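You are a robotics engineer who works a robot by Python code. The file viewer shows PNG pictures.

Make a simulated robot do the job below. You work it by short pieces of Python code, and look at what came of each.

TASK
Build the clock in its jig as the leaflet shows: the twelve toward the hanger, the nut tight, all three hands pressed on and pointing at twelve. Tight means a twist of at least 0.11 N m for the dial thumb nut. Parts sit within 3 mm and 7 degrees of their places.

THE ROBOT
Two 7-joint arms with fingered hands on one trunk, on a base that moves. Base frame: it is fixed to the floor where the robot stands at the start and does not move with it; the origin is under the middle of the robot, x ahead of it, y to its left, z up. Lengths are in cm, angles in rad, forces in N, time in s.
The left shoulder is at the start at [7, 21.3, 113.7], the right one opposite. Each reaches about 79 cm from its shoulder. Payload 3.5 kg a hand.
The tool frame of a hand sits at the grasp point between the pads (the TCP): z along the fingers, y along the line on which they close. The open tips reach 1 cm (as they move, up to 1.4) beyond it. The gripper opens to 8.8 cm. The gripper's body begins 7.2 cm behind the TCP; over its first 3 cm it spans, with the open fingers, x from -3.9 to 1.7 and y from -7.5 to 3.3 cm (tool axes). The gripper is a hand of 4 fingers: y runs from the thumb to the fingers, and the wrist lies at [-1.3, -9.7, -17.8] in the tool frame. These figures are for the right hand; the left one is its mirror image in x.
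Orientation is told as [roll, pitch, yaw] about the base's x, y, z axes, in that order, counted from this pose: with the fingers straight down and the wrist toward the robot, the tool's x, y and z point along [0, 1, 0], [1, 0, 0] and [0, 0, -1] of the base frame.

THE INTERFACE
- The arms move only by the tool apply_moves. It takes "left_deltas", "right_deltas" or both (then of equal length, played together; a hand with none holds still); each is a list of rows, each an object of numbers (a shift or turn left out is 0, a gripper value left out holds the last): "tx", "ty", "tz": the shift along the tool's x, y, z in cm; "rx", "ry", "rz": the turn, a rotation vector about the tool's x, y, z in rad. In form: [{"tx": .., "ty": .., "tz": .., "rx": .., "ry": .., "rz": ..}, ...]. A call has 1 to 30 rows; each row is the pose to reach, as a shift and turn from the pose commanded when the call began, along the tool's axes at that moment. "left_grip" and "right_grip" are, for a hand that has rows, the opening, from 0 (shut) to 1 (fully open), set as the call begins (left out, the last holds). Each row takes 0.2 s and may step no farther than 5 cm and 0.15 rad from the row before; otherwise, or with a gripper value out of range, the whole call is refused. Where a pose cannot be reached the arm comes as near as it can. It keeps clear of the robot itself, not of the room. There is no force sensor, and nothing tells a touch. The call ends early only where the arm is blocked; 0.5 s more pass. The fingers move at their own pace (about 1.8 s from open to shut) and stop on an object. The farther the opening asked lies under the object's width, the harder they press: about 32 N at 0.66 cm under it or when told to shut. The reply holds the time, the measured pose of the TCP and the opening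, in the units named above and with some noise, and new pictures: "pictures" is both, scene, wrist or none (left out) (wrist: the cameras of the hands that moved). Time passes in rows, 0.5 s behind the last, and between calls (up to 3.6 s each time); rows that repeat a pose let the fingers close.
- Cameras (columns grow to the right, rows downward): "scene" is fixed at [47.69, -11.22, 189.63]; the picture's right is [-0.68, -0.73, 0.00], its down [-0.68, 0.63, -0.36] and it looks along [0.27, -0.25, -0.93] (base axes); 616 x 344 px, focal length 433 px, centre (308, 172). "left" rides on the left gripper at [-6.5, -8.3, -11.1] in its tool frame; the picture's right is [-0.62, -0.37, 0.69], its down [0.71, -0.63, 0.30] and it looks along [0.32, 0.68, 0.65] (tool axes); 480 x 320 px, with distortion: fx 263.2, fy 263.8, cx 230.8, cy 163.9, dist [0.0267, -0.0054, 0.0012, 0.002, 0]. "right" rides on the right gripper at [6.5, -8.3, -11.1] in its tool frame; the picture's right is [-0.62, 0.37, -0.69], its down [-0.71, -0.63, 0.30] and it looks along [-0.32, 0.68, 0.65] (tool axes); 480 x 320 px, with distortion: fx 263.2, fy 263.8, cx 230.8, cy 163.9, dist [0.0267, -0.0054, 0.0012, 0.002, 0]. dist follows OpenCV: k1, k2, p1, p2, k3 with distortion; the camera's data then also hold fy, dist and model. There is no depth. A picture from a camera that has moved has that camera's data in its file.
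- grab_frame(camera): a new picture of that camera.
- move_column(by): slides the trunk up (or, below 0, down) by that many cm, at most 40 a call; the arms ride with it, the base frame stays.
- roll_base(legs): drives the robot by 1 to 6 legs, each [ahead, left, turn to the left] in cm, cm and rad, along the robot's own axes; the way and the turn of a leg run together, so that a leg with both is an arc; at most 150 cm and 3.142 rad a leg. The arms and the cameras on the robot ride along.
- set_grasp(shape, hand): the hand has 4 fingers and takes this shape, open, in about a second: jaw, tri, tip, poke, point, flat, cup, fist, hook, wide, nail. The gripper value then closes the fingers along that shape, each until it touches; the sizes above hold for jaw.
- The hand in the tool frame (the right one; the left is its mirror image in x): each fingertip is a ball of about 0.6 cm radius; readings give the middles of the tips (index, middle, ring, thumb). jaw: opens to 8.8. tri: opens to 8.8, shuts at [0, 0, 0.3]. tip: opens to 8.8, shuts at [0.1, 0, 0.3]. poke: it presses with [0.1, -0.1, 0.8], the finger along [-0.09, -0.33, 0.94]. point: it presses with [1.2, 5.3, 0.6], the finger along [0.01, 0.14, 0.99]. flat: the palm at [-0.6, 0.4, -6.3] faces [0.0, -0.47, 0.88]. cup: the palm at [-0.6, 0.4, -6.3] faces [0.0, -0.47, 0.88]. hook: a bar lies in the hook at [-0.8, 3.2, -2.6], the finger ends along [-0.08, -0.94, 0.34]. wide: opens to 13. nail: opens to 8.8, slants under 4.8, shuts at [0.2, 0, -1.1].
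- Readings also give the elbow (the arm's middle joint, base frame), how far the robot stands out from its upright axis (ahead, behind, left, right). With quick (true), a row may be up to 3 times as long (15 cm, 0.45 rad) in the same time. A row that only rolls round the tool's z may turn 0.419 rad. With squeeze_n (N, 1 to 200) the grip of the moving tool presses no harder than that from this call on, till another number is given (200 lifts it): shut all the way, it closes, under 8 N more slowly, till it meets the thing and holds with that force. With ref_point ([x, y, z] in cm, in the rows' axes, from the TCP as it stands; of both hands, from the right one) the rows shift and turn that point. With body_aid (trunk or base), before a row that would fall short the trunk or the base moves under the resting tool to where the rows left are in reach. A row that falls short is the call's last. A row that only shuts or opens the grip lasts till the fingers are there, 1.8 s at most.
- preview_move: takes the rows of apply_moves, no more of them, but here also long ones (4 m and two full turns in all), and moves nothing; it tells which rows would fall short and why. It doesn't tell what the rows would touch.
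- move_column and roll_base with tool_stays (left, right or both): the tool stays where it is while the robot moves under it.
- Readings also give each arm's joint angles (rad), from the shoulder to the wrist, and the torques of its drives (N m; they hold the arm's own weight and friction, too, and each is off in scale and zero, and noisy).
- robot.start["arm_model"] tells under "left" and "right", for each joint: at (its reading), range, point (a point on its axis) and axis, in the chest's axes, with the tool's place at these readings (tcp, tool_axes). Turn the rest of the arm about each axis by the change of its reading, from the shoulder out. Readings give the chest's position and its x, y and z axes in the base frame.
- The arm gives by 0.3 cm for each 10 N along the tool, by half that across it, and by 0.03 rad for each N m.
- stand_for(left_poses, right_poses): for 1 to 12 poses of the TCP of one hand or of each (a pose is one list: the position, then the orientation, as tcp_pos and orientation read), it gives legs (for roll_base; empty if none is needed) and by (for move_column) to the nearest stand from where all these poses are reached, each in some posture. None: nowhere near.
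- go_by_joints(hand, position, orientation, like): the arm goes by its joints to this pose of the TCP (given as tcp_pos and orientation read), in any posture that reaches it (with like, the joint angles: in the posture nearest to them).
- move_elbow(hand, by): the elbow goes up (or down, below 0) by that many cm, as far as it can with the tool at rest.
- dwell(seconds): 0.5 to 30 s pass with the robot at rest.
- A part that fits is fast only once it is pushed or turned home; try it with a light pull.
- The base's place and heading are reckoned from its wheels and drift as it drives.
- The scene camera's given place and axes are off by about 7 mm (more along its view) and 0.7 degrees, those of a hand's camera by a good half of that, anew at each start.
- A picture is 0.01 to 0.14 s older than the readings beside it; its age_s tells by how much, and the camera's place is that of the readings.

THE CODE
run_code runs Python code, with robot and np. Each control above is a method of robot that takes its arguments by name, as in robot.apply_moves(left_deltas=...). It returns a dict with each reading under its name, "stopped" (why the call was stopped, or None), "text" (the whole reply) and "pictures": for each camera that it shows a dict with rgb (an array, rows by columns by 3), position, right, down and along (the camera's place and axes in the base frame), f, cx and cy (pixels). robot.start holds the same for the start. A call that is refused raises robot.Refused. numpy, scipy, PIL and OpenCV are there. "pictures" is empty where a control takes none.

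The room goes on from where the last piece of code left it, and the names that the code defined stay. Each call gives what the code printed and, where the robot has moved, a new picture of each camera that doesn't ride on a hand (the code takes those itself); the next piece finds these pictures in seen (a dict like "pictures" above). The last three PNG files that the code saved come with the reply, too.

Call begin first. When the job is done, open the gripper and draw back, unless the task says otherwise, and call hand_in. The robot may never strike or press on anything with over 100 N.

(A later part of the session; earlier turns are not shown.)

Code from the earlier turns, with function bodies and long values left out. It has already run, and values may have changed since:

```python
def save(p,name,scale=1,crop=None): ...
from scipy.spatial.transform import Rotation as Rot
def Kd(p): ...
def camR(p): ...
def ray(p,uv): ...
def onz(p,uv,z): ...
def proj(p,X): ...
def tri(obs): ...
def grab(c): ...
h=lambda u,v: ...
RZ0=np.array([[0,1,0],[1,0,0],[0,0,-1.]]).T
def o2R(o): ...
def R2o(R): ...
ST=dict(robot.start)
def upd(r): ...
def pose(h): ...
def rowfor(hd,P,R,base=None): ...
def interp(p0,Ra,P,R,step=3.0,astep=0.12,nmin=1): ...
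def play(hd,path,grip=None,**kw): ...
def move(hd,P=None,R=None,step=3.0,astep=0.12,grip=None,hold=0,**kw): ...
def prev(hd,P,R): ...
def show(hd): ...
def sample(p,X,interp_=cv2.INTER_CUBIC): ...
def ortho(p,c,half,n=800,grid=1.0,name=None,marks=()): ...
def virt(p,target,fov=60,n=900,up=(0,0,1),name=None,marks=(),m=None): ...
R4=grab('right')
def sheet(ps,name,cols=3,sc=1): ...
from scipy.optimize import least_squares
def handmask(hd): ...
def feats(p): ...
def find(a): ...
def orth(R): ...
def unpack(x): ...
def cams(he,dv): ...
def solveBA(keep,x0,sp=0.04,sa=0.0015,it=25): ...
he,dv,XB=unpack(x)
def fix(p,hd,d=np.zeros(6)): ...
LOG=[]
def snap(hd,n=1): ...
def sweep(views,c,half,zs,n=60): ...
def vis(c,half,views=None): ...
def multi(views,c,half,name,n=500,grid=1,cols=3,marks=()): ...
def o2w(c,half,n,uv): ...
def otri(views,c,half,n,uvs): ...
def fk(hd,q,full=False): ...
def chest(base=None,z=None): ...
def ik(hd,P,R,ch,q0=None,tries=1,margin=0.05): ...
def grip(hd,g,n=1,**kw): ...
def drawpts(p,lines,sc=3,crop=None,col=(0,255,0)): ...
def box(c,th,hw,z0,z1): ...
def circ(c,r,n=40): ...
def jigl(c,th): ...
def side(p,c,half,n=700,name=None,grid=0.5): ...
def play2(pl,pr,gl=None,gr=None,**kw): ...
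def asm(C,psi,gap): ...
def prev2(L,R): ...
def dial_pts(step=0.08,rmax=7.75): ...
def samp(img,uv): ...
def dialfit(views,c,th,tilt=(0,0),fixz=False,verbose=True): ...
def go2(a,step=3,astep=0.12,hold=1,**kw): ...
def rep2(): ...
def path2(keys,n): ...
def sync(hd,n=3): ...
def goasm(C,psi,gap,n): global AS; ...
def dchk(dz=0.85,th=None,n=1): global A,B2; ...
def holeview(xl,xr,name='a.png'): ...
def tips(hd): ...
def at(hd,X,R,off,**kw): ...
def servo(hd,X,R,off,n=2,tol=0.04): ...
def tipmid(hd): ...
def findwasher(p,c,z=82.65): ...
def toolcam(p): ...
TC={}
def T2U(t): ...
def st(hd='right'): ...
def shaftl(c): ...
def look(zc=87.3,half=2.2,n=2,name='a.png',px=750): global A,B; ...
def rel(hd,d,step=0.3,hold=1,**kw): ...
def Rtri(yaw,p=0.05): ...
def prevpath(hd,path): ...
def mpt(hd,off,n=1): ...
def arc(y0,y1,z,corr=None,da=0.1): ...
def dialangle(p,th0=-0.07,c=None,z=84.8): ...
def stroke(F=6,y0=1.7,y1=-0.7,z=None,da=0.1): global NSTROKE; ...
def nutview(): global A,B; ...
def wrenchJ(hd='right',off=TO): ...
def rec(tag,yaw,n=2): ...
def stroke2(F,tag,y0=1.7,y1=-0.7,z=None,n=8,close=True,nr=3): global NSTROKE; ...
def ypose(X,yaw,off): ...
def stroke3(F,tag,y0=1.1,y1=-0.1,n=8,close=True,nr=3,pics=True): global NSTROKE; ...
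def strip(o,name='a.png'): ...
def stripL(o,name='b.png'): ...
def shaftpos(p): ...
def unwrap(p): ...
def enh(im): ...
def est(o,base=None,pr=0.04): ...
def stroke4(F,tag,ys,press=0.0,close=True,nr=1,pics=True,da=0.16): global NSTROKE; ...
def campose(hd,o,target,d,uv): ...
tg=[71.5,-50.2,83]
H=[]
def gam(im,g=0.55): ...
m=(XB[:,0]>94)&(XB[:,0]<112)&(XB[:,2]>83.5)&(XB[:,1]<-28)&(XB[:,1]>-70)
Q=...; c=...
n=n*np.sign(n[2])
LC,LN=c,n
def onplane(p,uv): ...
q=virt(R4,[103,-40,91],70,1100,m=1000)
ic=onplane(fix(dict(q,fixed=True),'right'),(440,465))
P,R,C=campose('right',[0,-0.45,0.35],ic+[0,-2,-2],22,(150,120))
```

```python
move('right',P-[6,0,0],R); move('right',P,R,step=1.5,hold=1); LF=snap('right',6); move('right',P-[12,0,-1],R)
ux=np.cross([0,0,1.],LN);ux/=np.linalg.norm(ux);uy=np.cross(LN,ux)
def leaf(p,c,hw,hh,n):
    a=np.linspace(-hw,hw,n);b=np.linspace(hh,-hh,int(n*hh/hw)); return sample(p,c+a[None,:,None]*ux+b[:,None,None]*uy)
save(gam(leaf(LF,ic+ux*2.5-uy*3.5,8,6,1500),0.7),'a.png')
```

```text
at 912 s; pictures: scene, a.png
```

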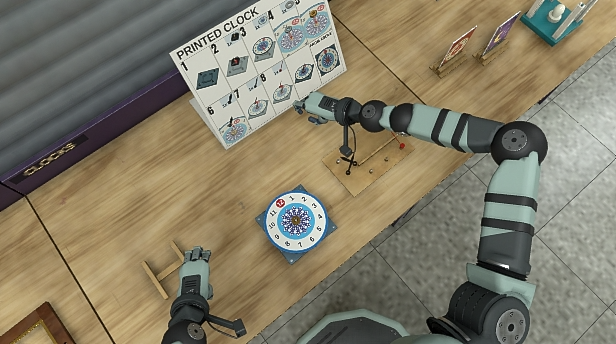

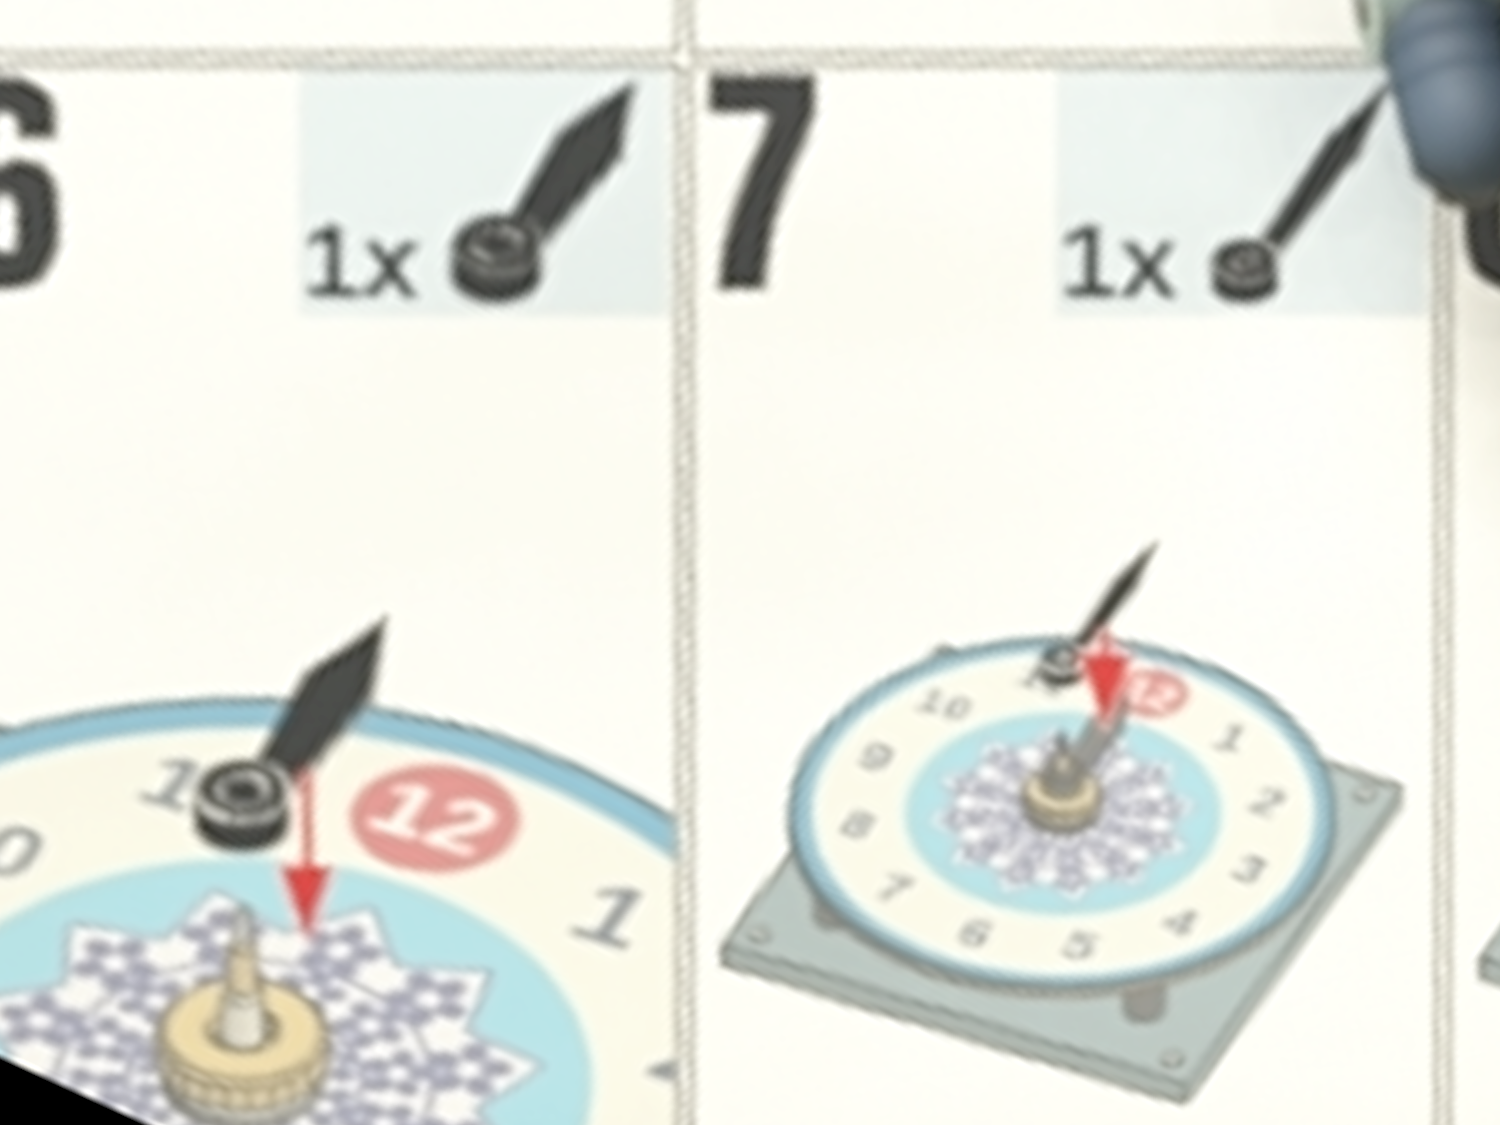

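```python
q0,q1=[virt(p,[71.5,-50.0,83],28,850) for p in H]; HT=[p for p in LOG if np.linalg.norm(p['position']-[67.494,-48.61,99.021])<0.05][0]; q2=virt(HT,[71.5,-50.3,83],32,600)
G={}
for nm,uv in dict(hub=[(352,462),(523,457),(346,355)],tip=[(637,320),(296,295),(158,165)],wL=[(520,348),(316,358),(192,243)],wR=[(600,377),(395,325),(237,203)],mhub=[(133,334),(160,548),None],mtip=[(778,586),(720,343),(426,163)],post=[(488,180),(155,237),(84,220)]).items():
    G[nm],e=tri([(q,u) for q,u in zip((q0,q1,q2),uv) if u]); print(nm,G[nm],e)
print(np.linalg.norm(G['tip']-G['hub']),np.arctan2(*(G['tip']-G['hub'])[1::-1]),np.linalg.norm(G['mtip']-G['mhub']),np.arctan2(*(G['mtip']-G['mhub'])[1::-1]))
ch=chest()
for Hp in([66,-12,98],[64,-14,102],[70,-14,100]):
  for ro in(0,0.3,-0.3):
    for pt in (0,0.4,-0.4):
        Rg=Rot.from_euler('y',pt).as_matrix()@o2R([np.pi/2+ro,0,0]); Rr=Rg@np.diag([-1,1,-1.])
        a=ik('right',Hp,Rg,ch,tries=1,margin=0.15);b=ik('left',Hp,Rr,ch,tries=1,margin=0.15)
        print(Hp,ro,pt,round(a[0],2),a[1].round(1),round(b[0],2),b[1].round(1))
```

```text
hub [ 70.359 -50.608  83.345] [0.03, 0.02, 0.04]
tip [ 74.653 -49.109  82.715] [0.01, 0.06, 0.06]
wL [ 73.12  -49.139  82.852] [0.04, 0.07, 0.07]
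wR [ 73.464 -50.026  82.903] [0.02, 0.02, 0.03]
mhub [ 69.676 -47.588  83.314] [0.02, 0.02]
mtip [ 72.951 -53.23   82.693] [0.01, 0.02, 0.03]
post [ 73.681 -47.714  84.002] [0.01, 0.06, 0.05]
4.591576073500234 0.33578457025827524 6.552930751916403 -1.0449585304716817
[66, -12, 98] 0 0 0.0 [ 1.4  0.7  0.9  2.2 -0.7  0.3 -0.5] 0.0 [ 1.4  1.1  0.9  2.3 -0.7  0.2 -0.5]
[66, -12, 98] 0 0.4 0.0 [ 1.6  0.8  1.   2.2 -0.4  0.4  0.1] 0.01 [ 1.6  1.1  0.9  2.3 -0.3  0.3 -0. ]
[66, -12, 98] 0 -0.4 0.0 [ 1.3  0.6  0.9  2.  -1.   0.1 -0.9] 0.01 [ 1.3  1.   0.9  2.1 -1.  -0.1 -0.9]
[66, -12, 98] 0.3 0 0.0 [ 1.2  0.6  1.   2.  -1.   0.1 -0.5] 0.02 [ 2.1  0.7  0.2  2.4 -0.8  0.4 -0.4]
[66, -12, 98] 0.3 0.4 0.01 [ 1.3  0.7  1.   2.2 -0.8  0.4 -0.1] 0.0 [1.9 1.1 1.  2.3 0.2 0.2 0.2]
[66, -12, 98] 0.3 -0.4 0.02 [ 1.1  0.5  1.   1.8 -1.2 -0.2 -0.6] 0.0 [ 1.4  1.1  0.9  2.3 -0.7  0.2 -1.1]
[66, -12, 98] -0.3 0 0.0 [ 1.7  0.7  0.9  2.3 -0.4  0.5 -0.4] 0.01 [ 1.2  0.9  0.9  2.1 -1.1 -0.  -0.5]
[66, -12, 98] -0.3 0.4 0.0 [1.9 0.7 1.  2.2 0.  0.3 0.3] 0.01 [ 1.4  1.   0.9  2.3 -0.8  0.2 -0.1]
[66, -12, 98] -0.3 -0.4 0.0 [ 1.5  0.7  0.9  2.2 -0.8  0.4 -1. ] 0.0 [ 1.1  0.8  1.   1.9 -1.2 -0.3 -0.6]
[64, -14, 102] 0 0 0.0 [ 1.6  0.8  0.9  2.3 -0.7  0.4 -0.5] 0.63 [ 1.9  0.6  0.2  2.4 -1.3  0.3 -0.5]
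[64, -14, 102] 0 0.4 0.02 [ 2.2  0.5  0.3  2.4 -0.8  0.5  0.3] 1.59 [ 2.2  0.3 -0.1  2.4 -1.3  0.4  0.2]
[64, -14, 102] 0 -0.4 0.0 [ 1.4  0.8  0.9  2.2 -1.   0.1 -0.9] 0.0 [ 1.4  1.   0.9  2.3 -0.9  0.1 -1. ]
[64, -14, 102] 0.3 0 0.0 [ 1.3  0.7  0.9  2.2 -1.   0.2 -0.5] 2.11 [ 2.3  0.2 -0.1  2.4 -1.3  0.4 -0.2]
[64, -14, 102] 0.3 0.4 0.01 [ 1.5  0.8  0.9  2.4 -0.8  0.5 -0.1] 1.06 [0.9 1.  2.4 2.4 0.9 0.2 0.3]
[64, -14, 102] 0.3 -0.4 0.0 [ 1.2  0.6  1.   2.  -1.2 -0.1 -0.7] 1.56 [ 1.9  0.6  0.2  2.4 -1.3  0.3 -1. ]
[64, -14, 102] -0.3 0 0.2 [ 2.3  0.  -0.   2.4 -1.3  0.6 -0.1] 0.01 [ 1.3  0.9  0.9  2.3 -1.   0.1 -0.6]
[64, -14, 102] -0.3 0.4 0.0 [2.  0.8 1.  2.3 0.1 0.3 0.4] 1.35 [ 1.8  0.6  0.3  2.4 -1.3  0.4 -0.1]
[64, -14, 102] -0.3 -0.4 0.02 [ 1.7  0.8  0.8  2.4 -0.9  0.5 -1. ] 0.0 [ 1.2  0.8  1.   2.1 -1.2 -0.2 -0.8]
[70, -14, 100] 0 0 0.0 [ 1.5  0.8  1.   2.1 -0.6  0.2 -0.3] 0.0 [ 1.5  1.   1.   2.2 -0.6  0.2 -0.4]
[70, -14, 100] 0 0.4 0.0 [ 1.7  0.8  1.   2.1 -0.2  0.3  0.2] 0.0 [ 1.7  1.   1.1  2.2 -0.2  0.3  0.2]
[70, -14, 100] 0 -0.4 0.0 [ 1.4  0.7  1.   1.9 -0.9  0.  -0.7] 0.0 [ 1.3  0.9  1.   2.  -0.9  0.  -0.8]
[70, -14, 100] 0.3 0 0.01 [ 1.3  0.7  1.   1.9 -0.9  0.1 -0.3] 0.01 [ 1.7  1.   1.   2.2 -0.2  0.4 -0.3]
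[70, -14, 100] 0.3 0.4 0.0 [ 1.4  0.8  1.   2.1 -0.6  0.3  0.1] 0.0 [1.9 1.  1.1 2.2 0.2 0.2 0.3]
[70, -14, 100] 0.3 -0.4 0.0 [ 1.2  0.6  1.1  1.7 -1.1 -0.2 -0.5] 0.0 [ 1.5  1.   1.   2.2 -0.6  0.3 -0.9]
[70, -14, 100] -0.3 0 0.0 [ 1.8  0.8  1.   2.1 -0.3  0.4 -0.2] 0.0 [ 1.3  0.9  1.   2.  -1.   0.1 -0.4]
[70, -14, 100] -0.3 0.4 0.0 [1.9 0.7 1.  2.1 0.1 0.2 0.3] 0.0 [ 1.4  1.   1.   2.2 -0.7  0.3  0. ]
[70, -14, 100] -0.3 -0.4 0.0 [ 1.6  0.7  0.9  2.1 -0.7  0.3 -0.8] 0.0 [ 1.2  0.8  1.1  1.8 -1.1 -0.2 -0.6]
at 912 s; pictures: none, as the robot has not moved
```

```python
HP=np.array([70,-14,99.]); Rg=o2R([np.pi/2,0,0]); Rr=o2R([-np.pi/2,0,0])
GH=np.array([2.65,0,-0.62]); RB=np.array([-0.27,0,-0.33])
move('right',[72,-38,99],[0,0,0]); at('right',HP+[0,-6,0],Rg,GH,grip=0.08); show('right')
move('left',[70,2,101],[0,0,0]); upd(robot.set_grasp(shape='nail',hand='left')); grip('left',0.26,5); print(ST['left_fingertips'],ST['left_opening'])
at('left',HP+[0,5,0],Rr,RB); show('left'); sync('left');sync('right')
at('right',HP,Rg,GH,step=1.5,hold=1); print(prev('left',HP-Rr@RB,Rr))
at('left',HP+[0,2,0],Rr,RB,step=1,hold=1); A=snap('left');B=snap('right'); sheet([A,B],'a.png',2,1.6)
```

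```text
right [69.72, -19.61, 96.13] [1.569, 0.002, 0.004] open 0.64 q [1.475, 0.876, 0.887, 2.011, -0.702, 0.044, -0.356] elb [48.38, -58.59, 109.28] t 917.2
[[-0.19, 1.81, -1.13], [0.66, -0.27, -3.94], [2.11, -0.62, -4.64], [-0.11, -1.83, -1.06]] 2.33
left [69.82, -9.43, 98.73] [-1.566, 0.0, -0.003] open 2.33 q [1.555, 1.1, 0.866, 2.149, -0.646, 0.051, -0.382] elb [47.82, 30.37, 110.96] t 925.6
every row is in reach
left fingertips at the last pose, as now bent (base frame): [[72.0, -13.1, 98.9], [69.9, -10.4, 98.0], [69.6, -9.7, 96.6], [68.4, -13.2, 98.8]]
at 932 s; pictures: scene, a.png
```

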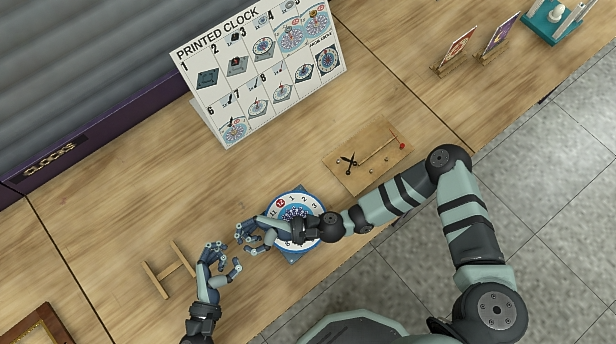

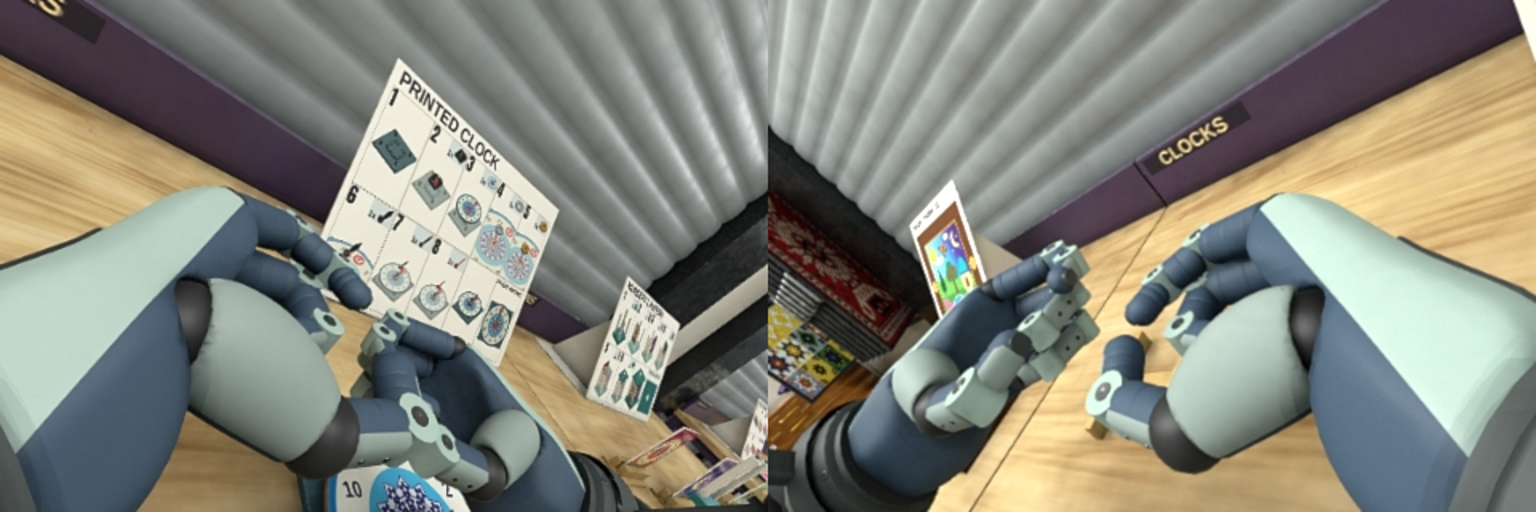

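```python
at('left',HP+[0,9,0],Rr,RB); at('right',HP+[0,-8,1],Rg,GH)
dB=np.array([0.944,0.330,0]); PP=np.r_[(G['hub']+2.55*dB)[:2],82.47]; Rp=o2R([0,0,0.336+np.pi/2]); NO=np.array([0.22,-0.03,-1.1])
at('right',[72,-40,98],o2R([0,0,0.6]),NO,grip=0.22); at('right',PP+[0,0,9],Rp,NO); sync('right'); at('right',PP+[0,0,2.6],Rp,NO,step=1.5,hold=2); show('right'); st()
B=snap('right',3); print(tips('right'))
ortho(B,[72,-50,82.85],4,900,1,'a.png',marks=[PP,G['wL'],G['wR'],G['tip']]);
```

```text
right [72.93, -49.66, 83.83] [0.005, 0.007, 1.908] open 1.87 q [1.868, 0.574, 0.293, 1.019, -0.014, -1.299, -2.314] elb [53.0, -53.18, 118.07] t 942.8
1.87 [[0.22, 1.5, -1.0], [0.21, -1.65, -1.14]] err [-0.034  0.005 -0.14 ] t 942.8
[[ 72.239 -48.329  84.831]
 [ 73.729 -49.724  87.809]
 [ 75.135 -49.553  88.604]
 [ 73.29  -51.297  84.993]]
at 943 s; pictures: scene, a.png
```

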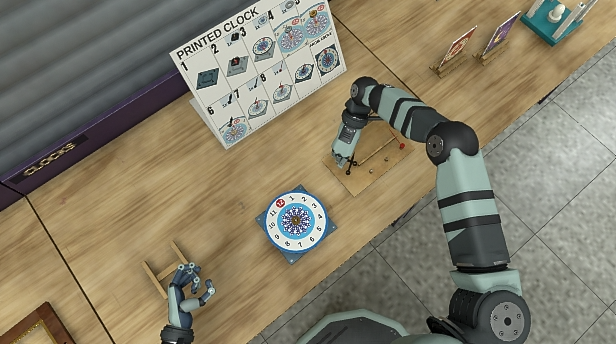

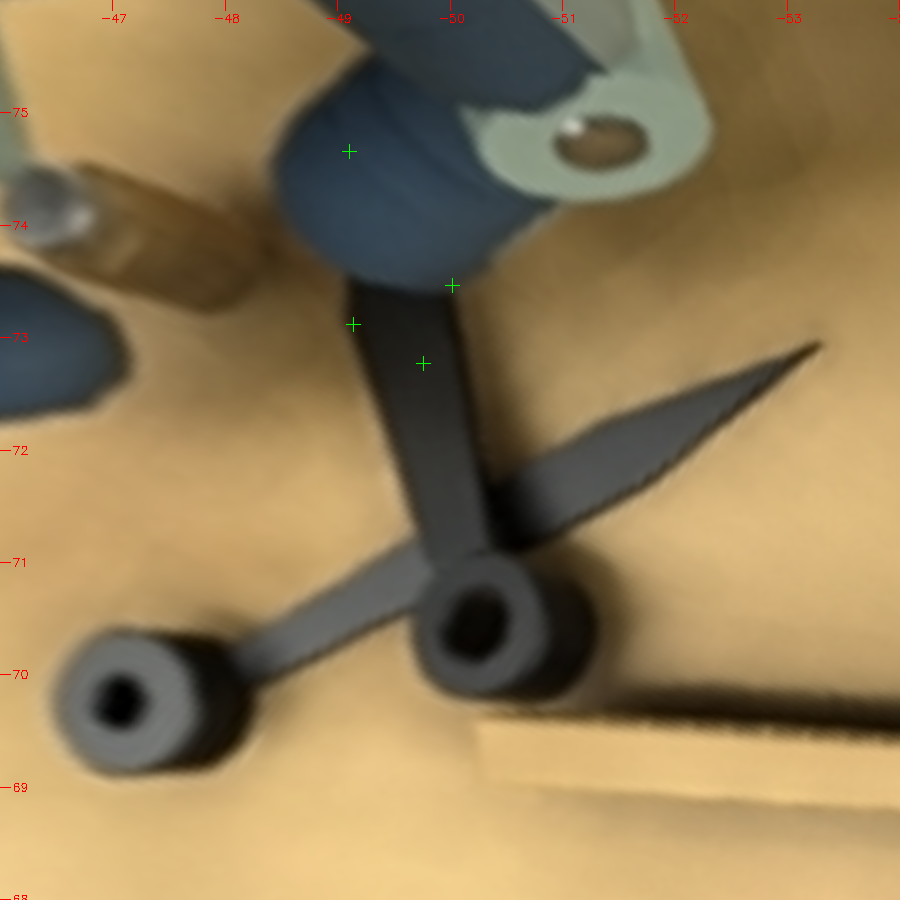

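```python
PP[:2]+=[-0.01,0.04]
at('right',PP+[0,0,1.3],Rp,NO,step=0.4,hold=1); st(); at('right',PP+[0,0,0.62],Rp,NO,step=0.2,hold=1); st(); print(tips('right')[[0,3]])
B=snap('right',2); save(gam(ortho(toolcam(B),[0,1,0.65],3.5,800,0.5),0.7),'a.png')
```

```text
1.87 [[0.22, 1.5, -1.0], [0.21, -1.65, -1.14]] err [-0.004 -0.035 -0.18 ] t 944.5
1.94 [[0.19, 1.47, -1.05], [0.21, -1.65, -1.14]] err [0.006 0.045 0.26 ] t 945.8
[[ 72.297 -48.248  83.292]
 [ 73.311 -51.198  83.401]]
at 946 s; pictures: scene, a.png
```

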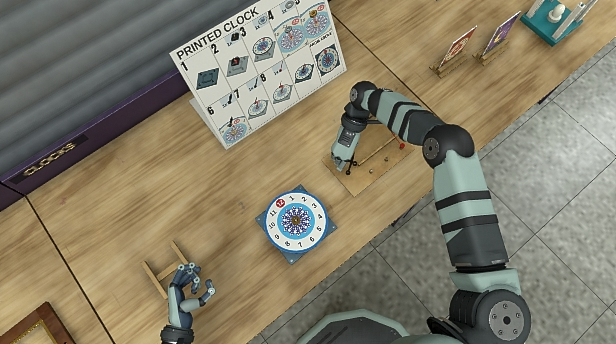

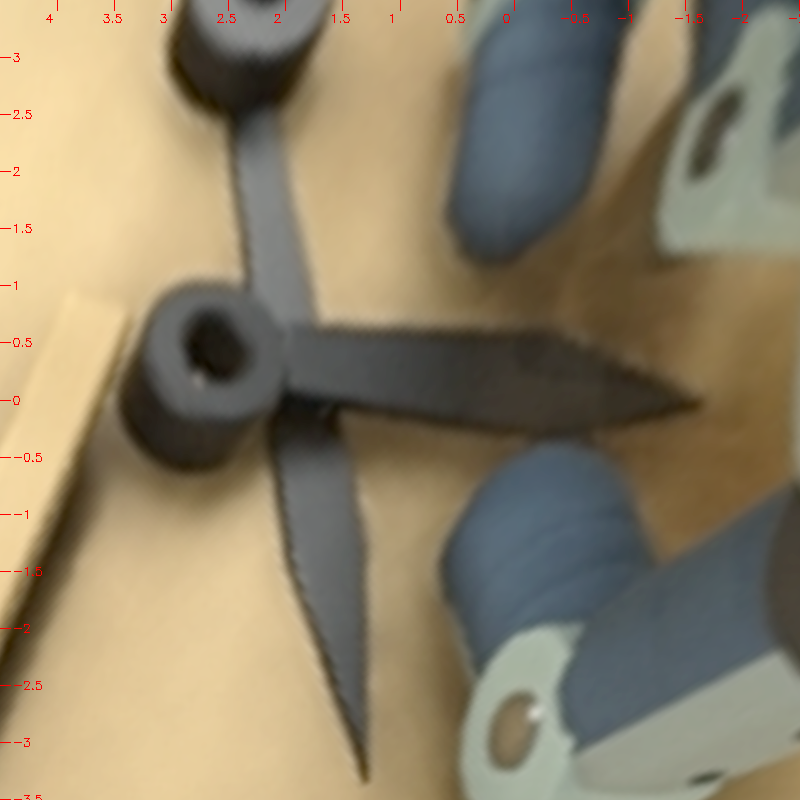

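```python
rel('right',[0,0,0.5],hold=0); rel('right',Rp[:,1]*0.22,hold=0); rel('right',[0,0,-0.47],0.2); st()
grip('right',0,4,squeeze_n=2); st(); B=snap('right'); ims=[gam(ortho(toolcam(B),[0,1,0.65],3,600,0.5),0.7)]
for dz in(0.5,0.8):
    rel('right',[0,0,dz],0.13); st(); B=snap('right'); ims.append(gam(ortho(toolcam(B),[0,1,0.65],3,600,0.5),0.7))
sheet(ims,'a.png',3)
```

```text
1.94 [[0.23, 1.47, -1.02], [0.21, -1.65, -1.14]] err [0.009 0.038 0.25 ] t 948.6
0.52 [[0.3, 0.63, -1.14], [0.22, -1.13, -1.27]] err [0.009 0.058 0.21 ] t 950.4
0.41 [[0.33, 0.66, -0.97], [0.22, -1.13, -1.27]] err [-0.031  0.108 -0.1  ] t 952.1
0.41 [[0.33, 0.66, -0.97], [0.22, -1.13, -1.27]] err [0.099 0.118 0.02 ] t 954.3
at 955 s; pictures: scene, a.png
```

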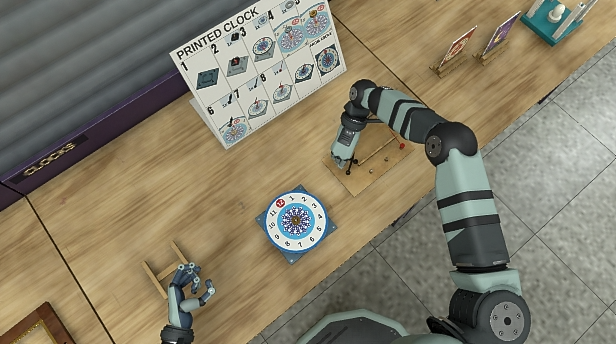

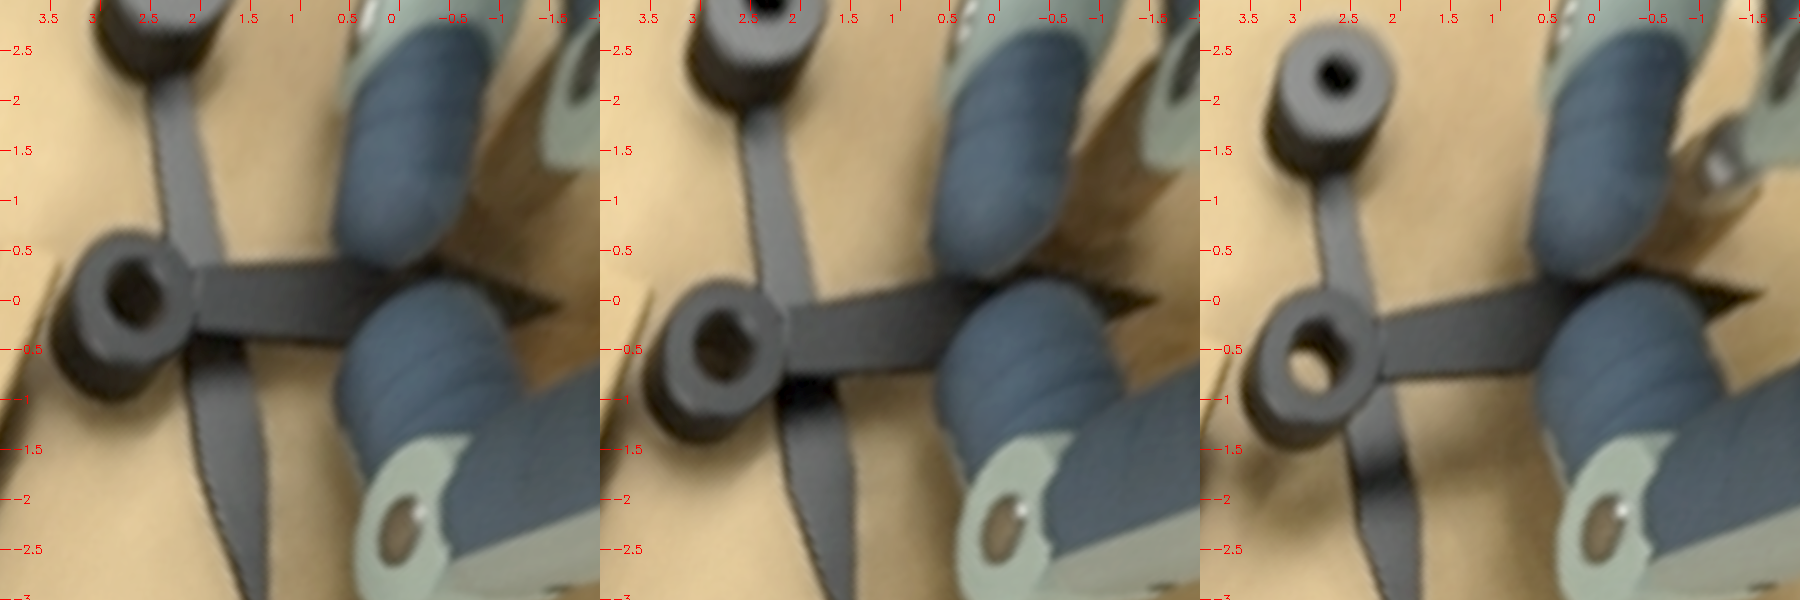

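```python
rel('right',[0,0,6],0.7); PN=np.array([0.25,-0.2,-0.6])
at('right',[73,-44,93],o2R([0,0,0.1]),PN,step=1.5,astep=0.08); st()
at('right',[71,-30,96],o2R([0.7,0,0]),PN,step=1.5,astep=0.08); st()
GH=np.array([2.85,-0.5,-0.65]); at('right',HP,Rg,GH,step=1.5,astep=0.08,hold=1); st(); show('right')
at('left',HP+[0,4.5,0],Rr,RB,step=1.5,hold=1); show('left')
A=snap('left',3);B=snap('right',3)
qa=virt(A,HP,26,800);qb=virt(B,HP,26,800); sheet([gam(qa['rgb'],0.7),gam(qb['rgb'],0.7)],'a.png',2)
```

```text
0.41 [[0.33, 0.66, -0.97], [0.22, -1.13, -1.27]] err [-0.104  0.059 -0.05 ] t 962.1
0.41 [[0.33, 0.66, -0.97], [0.22, -1.13, -1.27]] err [-0.05   0.205 -0.   ] t 964.6
0.42 [[0.33, 0.66, -0.97], [0.22, -1.13, -1.27]] err [ 0.07  0.16 -0.18] t 967.4
right [70.57, -13.19, 95.97] [1.565, -0.004, -0.002] open 0.42 q [1.41, 0.682, 0.958, 1.953, -0.716, 0.199, -0.38] elb [51.67, -54.48, 107.78] t 967.4
left [70.12, -9.78, 98.74] [-1.579, -0.001, 0.003] open 2.33 q [1.499, 1.08, 0.913, 2.131, -0.656, 0.059, -0.389] elb [48.26, 30.35, 110.34] t 968.4
at 969 s; pictures: scene, a.png
```

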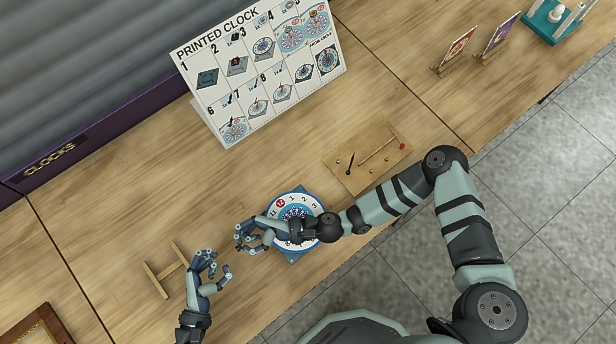

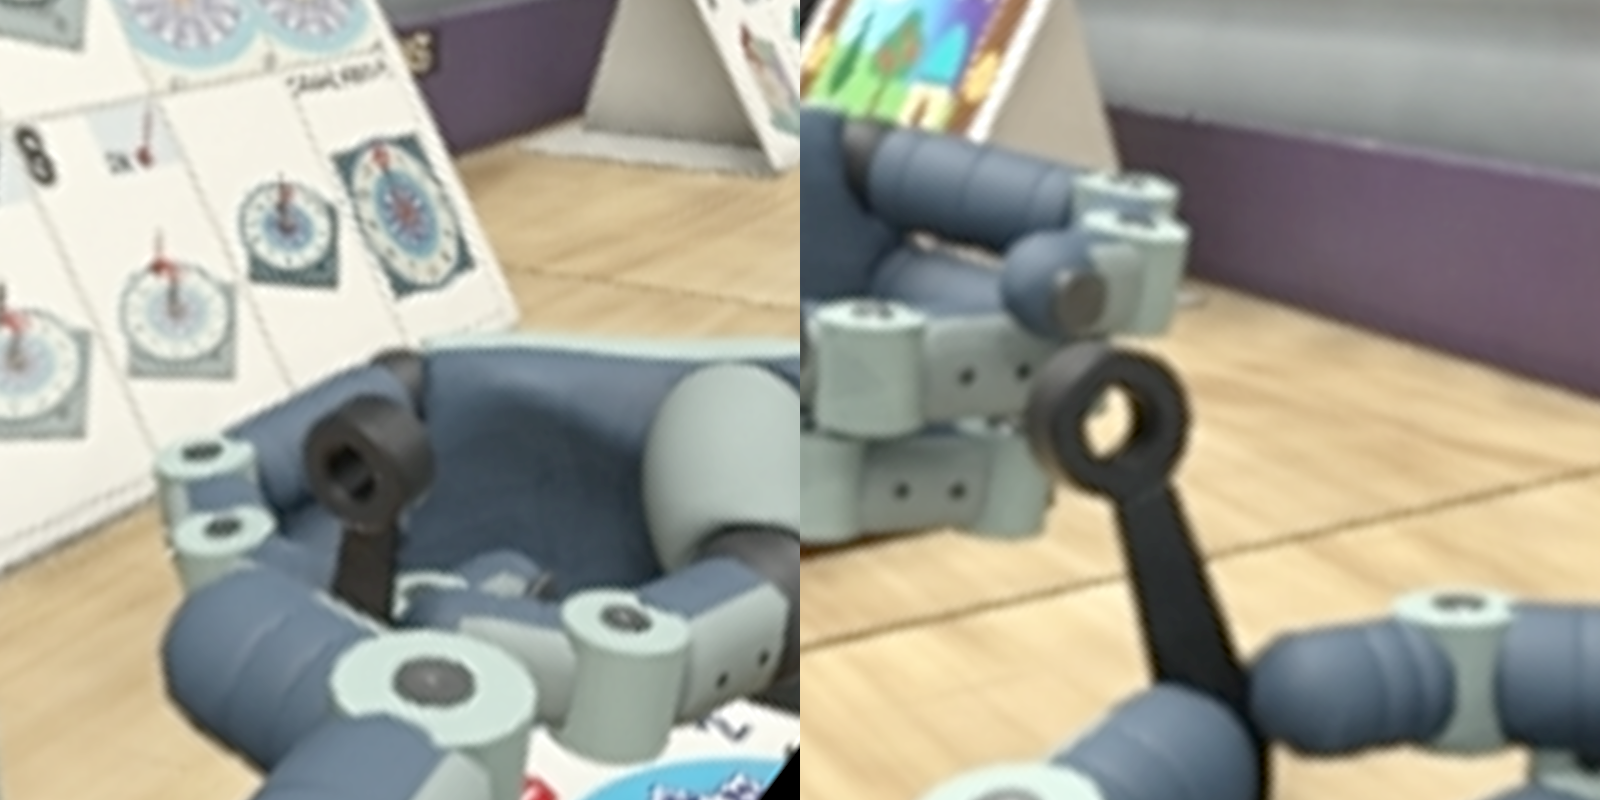

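```python
def handmodel(c,R,L=4.55,sw=3.1,w=0.475,w0=0.29,h=0.65,r=0.63,rh=0.28):
    """c: centre of the blade-side face; R columns: blade dir, side, hub axis (up)"""
    t=np.linspace(0,2*np.pi,33); f=lambda P:np.array(P)@R.T+c
    cc=lambda r,z:f(np.c_[r*np.cos(t),r*np.sin(t),np.full(33,z)])
    return [cc(r,0),cc(r,h),cc(rh,0),cc(rh,h),f([[.55,w0,.05],[sw,w,.05],[L,0,.05],[sw,-w,.05],[.55,-w0,.05]])]
def ldist(p,a,b,uv):
    a,b=proj(p,[a,b]); n=np.array([b[1]-a[1],a[0]-b[0]]); n/=np.linalg.norm(n); return (np.array(uv)-a)@n
R0_=np.array([[0,0,-1],[-1,0,0],[0,1,0.]]).T; print(np.linalg.det(R0_))
def res(x):
    c=x[:3];R=Rot.from_rotvec(x[3:6]).as_matrix()@R0_; f=lambda P:c+R@np.array(P); cl=x[6:9]
    r=list(proj(qa,f([0,0,.65])+cl)-(348,473))+list((proj(qa,f([0,0,0])+cl)-(388,458))*.5)+list(proj(qb,f([0,0,0]))-(322,425))+list((proj(qb,f([0,0,.65]))-(295,412))*.5)
    for q,sg,uvs,dd in((qb,1,[(315,510),(355,680)],0),(qb,-1,[(372,485),(450,668)],0),(qa,-1,[(343,530),(333,590)],cl),(qa,1,[(396,520),(392,615)],cl)):
        r+=[ldist(q,f([.55,sg*.29,.05])+dd,f([3.1,sg*.475,.05])+dd,u) for u in uvs]
    return np.r_[r,cl*25]
s=least_squares(res,np.r_[HP,0,0,0,0,0,0]); print(s.x,s.fun.round(0))
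HC=s.x[:3];HR=Rot.from_rotvec(s.x[3:6]).as_matrix()@R0_; print(HR)
sheet([gam(drawpts(qa,handmodel(HC+s.x[6:9],HR),1),.7),gam(drawpts(qb,handmodel(HC,HR)+[[t] for t in tips('left')[[0,3]]],1),.7)],'a.png',2)
```

```text
1.0
[ 69.751 -13.272  98.676  -0.147  -0.252  -0.167   0.019  -0.016   0.042] [-1.  2. -0. -4.  1. -1. -1.  1.  2. -0. -3.  1. -2.  1. -2.  2.  0. -0.  1.]
[[ 0.235 -0.955  0.183]
 [-0.165  0.146  0.975]
 [-0.958 -0.259 -0.123]]
at 969 s; pictures: a.png
```

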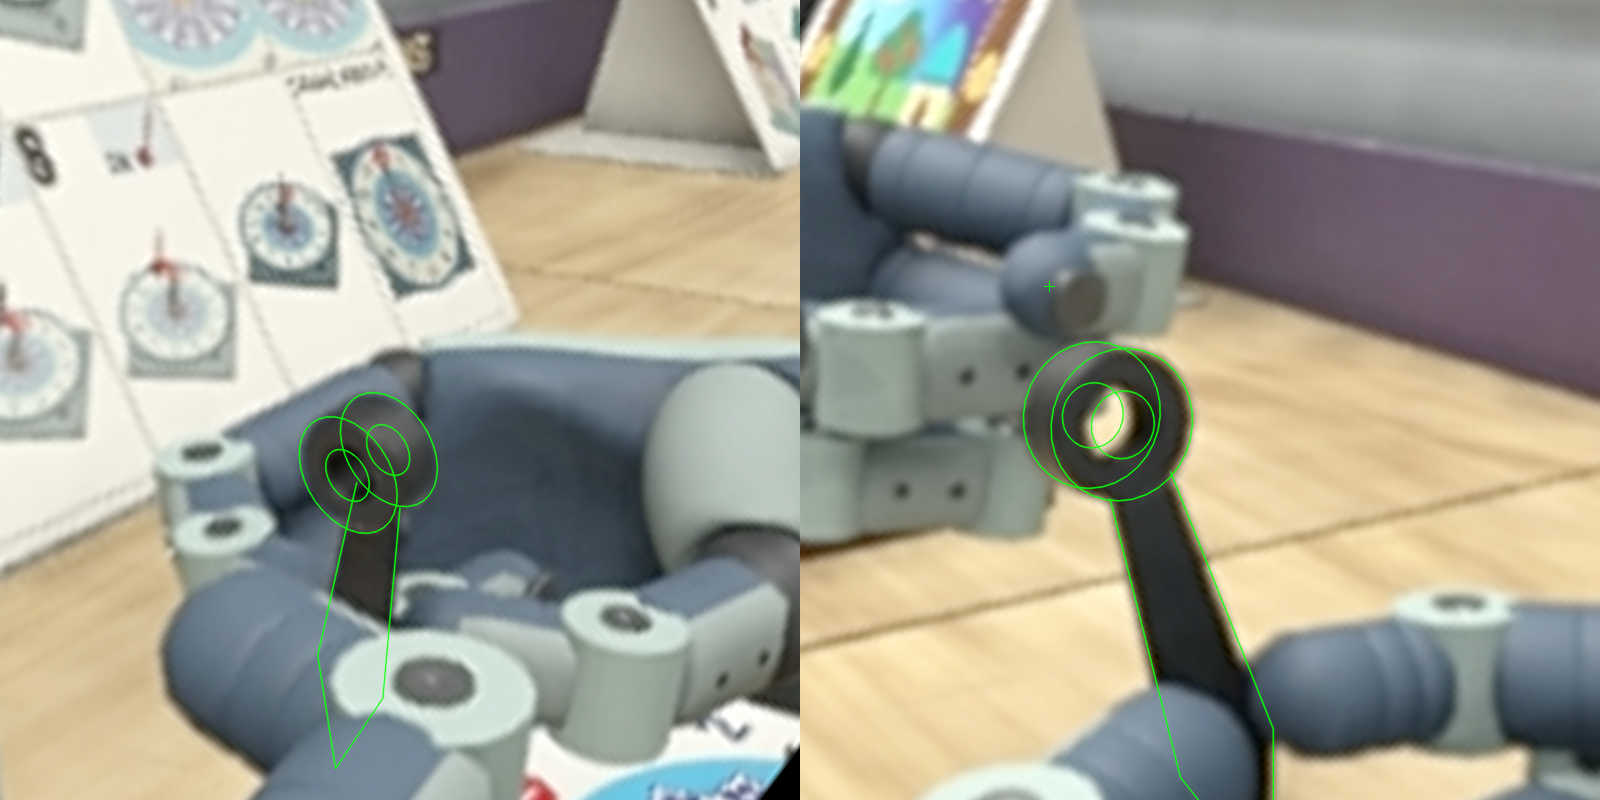

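```python
b,n=HR[:,0],HR[:,2]; Rr2=np.c_[b,np.cross(-n,b),-n]; print(np.linalg.det(Rr2),R2o(Rr2)); RB=np.array([-0.25,-0.05,-0.40])
HCl=HC+s.x[6:9]
print(prev('left',HCl-Rr2@RB,Rr2)[:200])
at('left',HCl+3*n,Rr2,RB,step=1,astep=0.06,hold=1); at('left',HCl+1.2*n,Rr2,RB,step=0.5,hold=1); print(mpt('left',RB,3)-(HCl+1.2*n))
def hv(name='a.png'):
    global A,B,qa,qb
    A=snap('left',3);B=snap('right',3); qa=virt(A,HC,22,800);qb=virt(B,HC,22,800); p,R=pose('left'); L=handmodel(p+R@RB,HR)[:2]
    sheet([gam(drawpts(qa,L,1),.7),gam(drawpts(qb,L,1),.7)],name,2)
e=mpt('left',RB,3)-(HCl+1.2*n); rel('left',-e-1.2*n,0.3); st('left'); hv()
```

```text
0.9999999999999998 [-1.699 -0.262 -0.152]
every row is in reach
left fingertips at the last pose, as now bent (base frame): [[71.9, -12.8, 99.0], [70.6, -9.9, 97.3], [70.7, -9.4, 95.8], [68.4, -12.3, 98.0]]
[ 0.126 -0.03  -0.036]
2.33 [[-0.19, 1.81, -1.13], [-0.11, -1.83, -1.06]] err [ 0.286 -0.043 -0.044] t 975.4
at 976 s; pictures: scene, a.png
```

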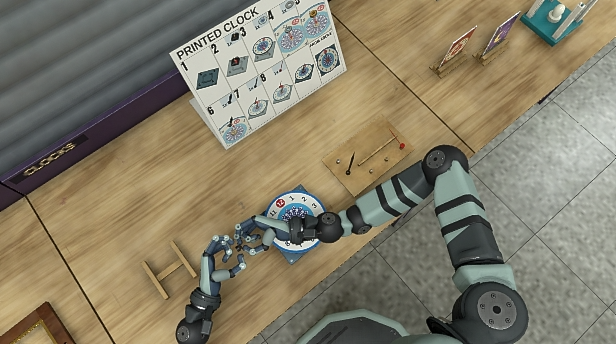

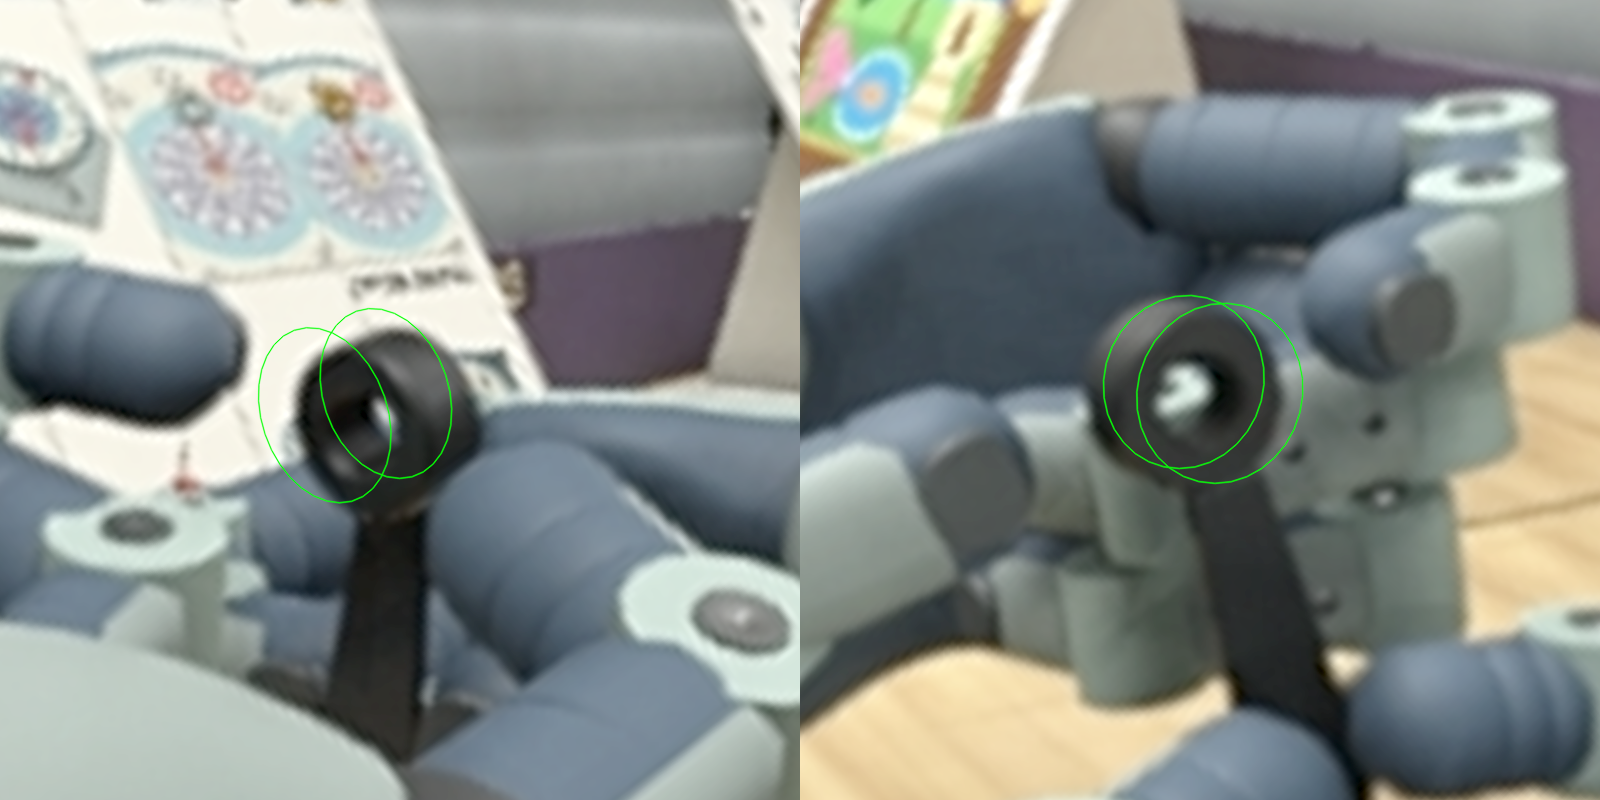

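```python
tl=tips('left')[[0,3]]; print(proj(qb,tl),proj(qa,tl))
def ballc(p,c,r):
    a=c-p['position'];a/=np.linalg.norm(a);u=np.cross(a,[0,0,1.]);u/=np.linalg.norm(u);v=np.cross(a,u);t=np.linspace(0,2*np.pi,33);return c+r*(np.cos(t)[:,None]*u+np.sin(t)[:,None]*v)
sheet([gam(drawpts(q,[ballc(q,tl[0],.58),ballc(q,tl[1],.66)],1),.7) for q in(qa,qb)],'a.png',2)
X,e=tri([(qa,(390,423)),(qb,(385,388))]); p,R=pose('left'); print(X,e,'in left tool',R.T@(X-p),'wanted',RB+[0,0,-0.325])
```

```text
[[597.152 299.743]
 [166.033 492.423]] [[132.748 337.495]
 [519.064 531.637]]
[ 69.74  -13.053  98.625] [0.09, 0.09] in left tool [-0.251 -0.263 -0.624] wanted [-0.25  -0.05  -0.725]
at 976 s; pictures: a.png
```

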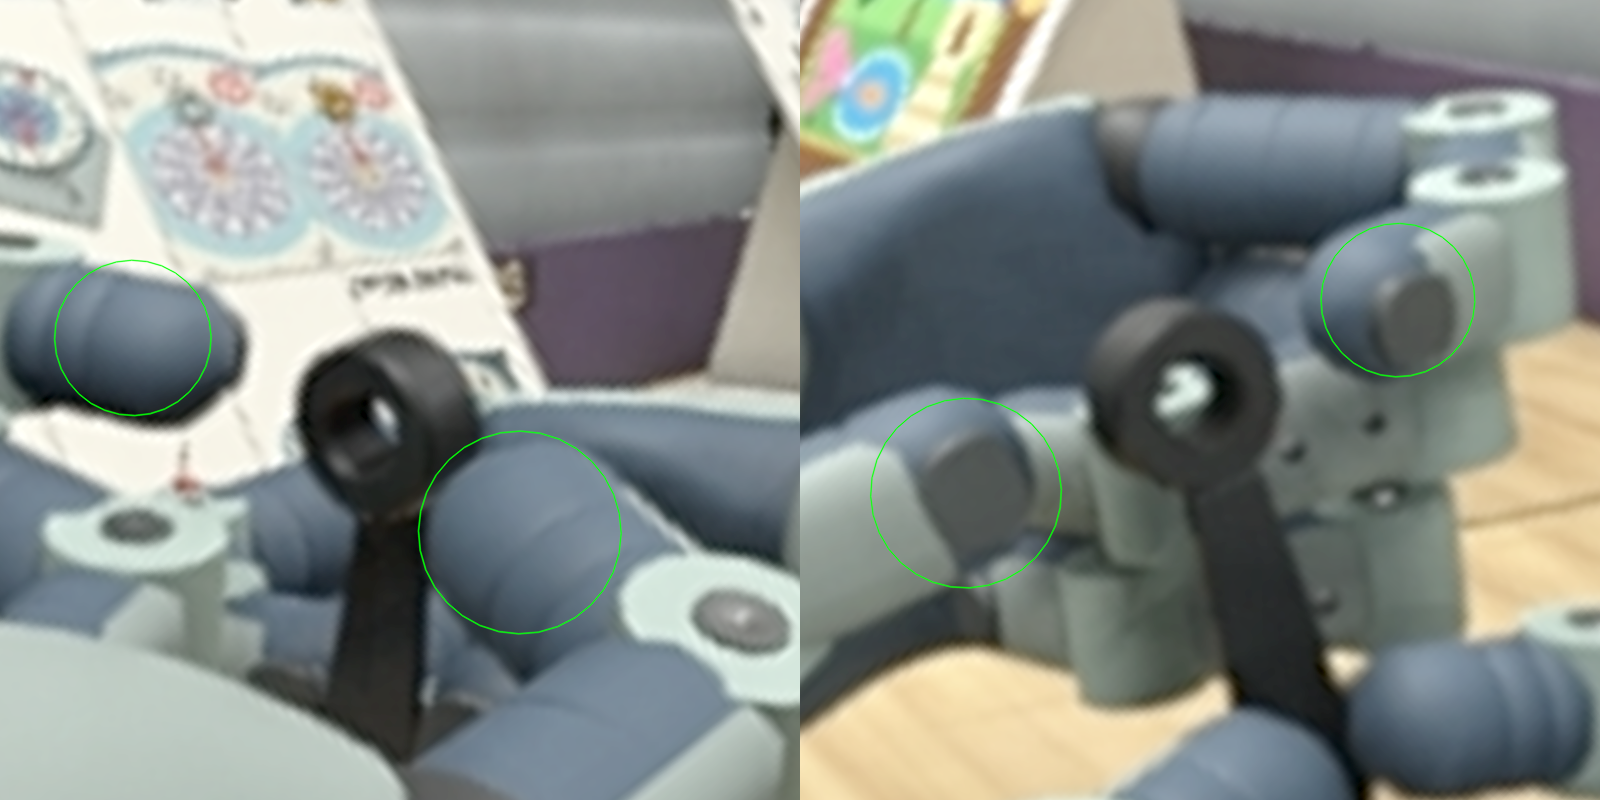

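```python
X,e=tri([(qa,(376,413)),(qb,(407,393))]); t=R.T@(X-p); print(X,e,t); d=t-(RB+[0,0,-0.325]); print(d)
rel('left',R@d,0.2); st('left'); hv()
```

```text
[ 69.887 -13.135  98.63 ] [0.04, 0.04] [-0.208 -0.11  -0.568]
[ 0.042 -0.06   0.157]
2.33 [[-0.19, 1.81, -1.13], [-0.11, -1.83, -1.06]] err [0.211 0.019 0.083] t 976.9
at 978 s; pictures: scene, a.png
```

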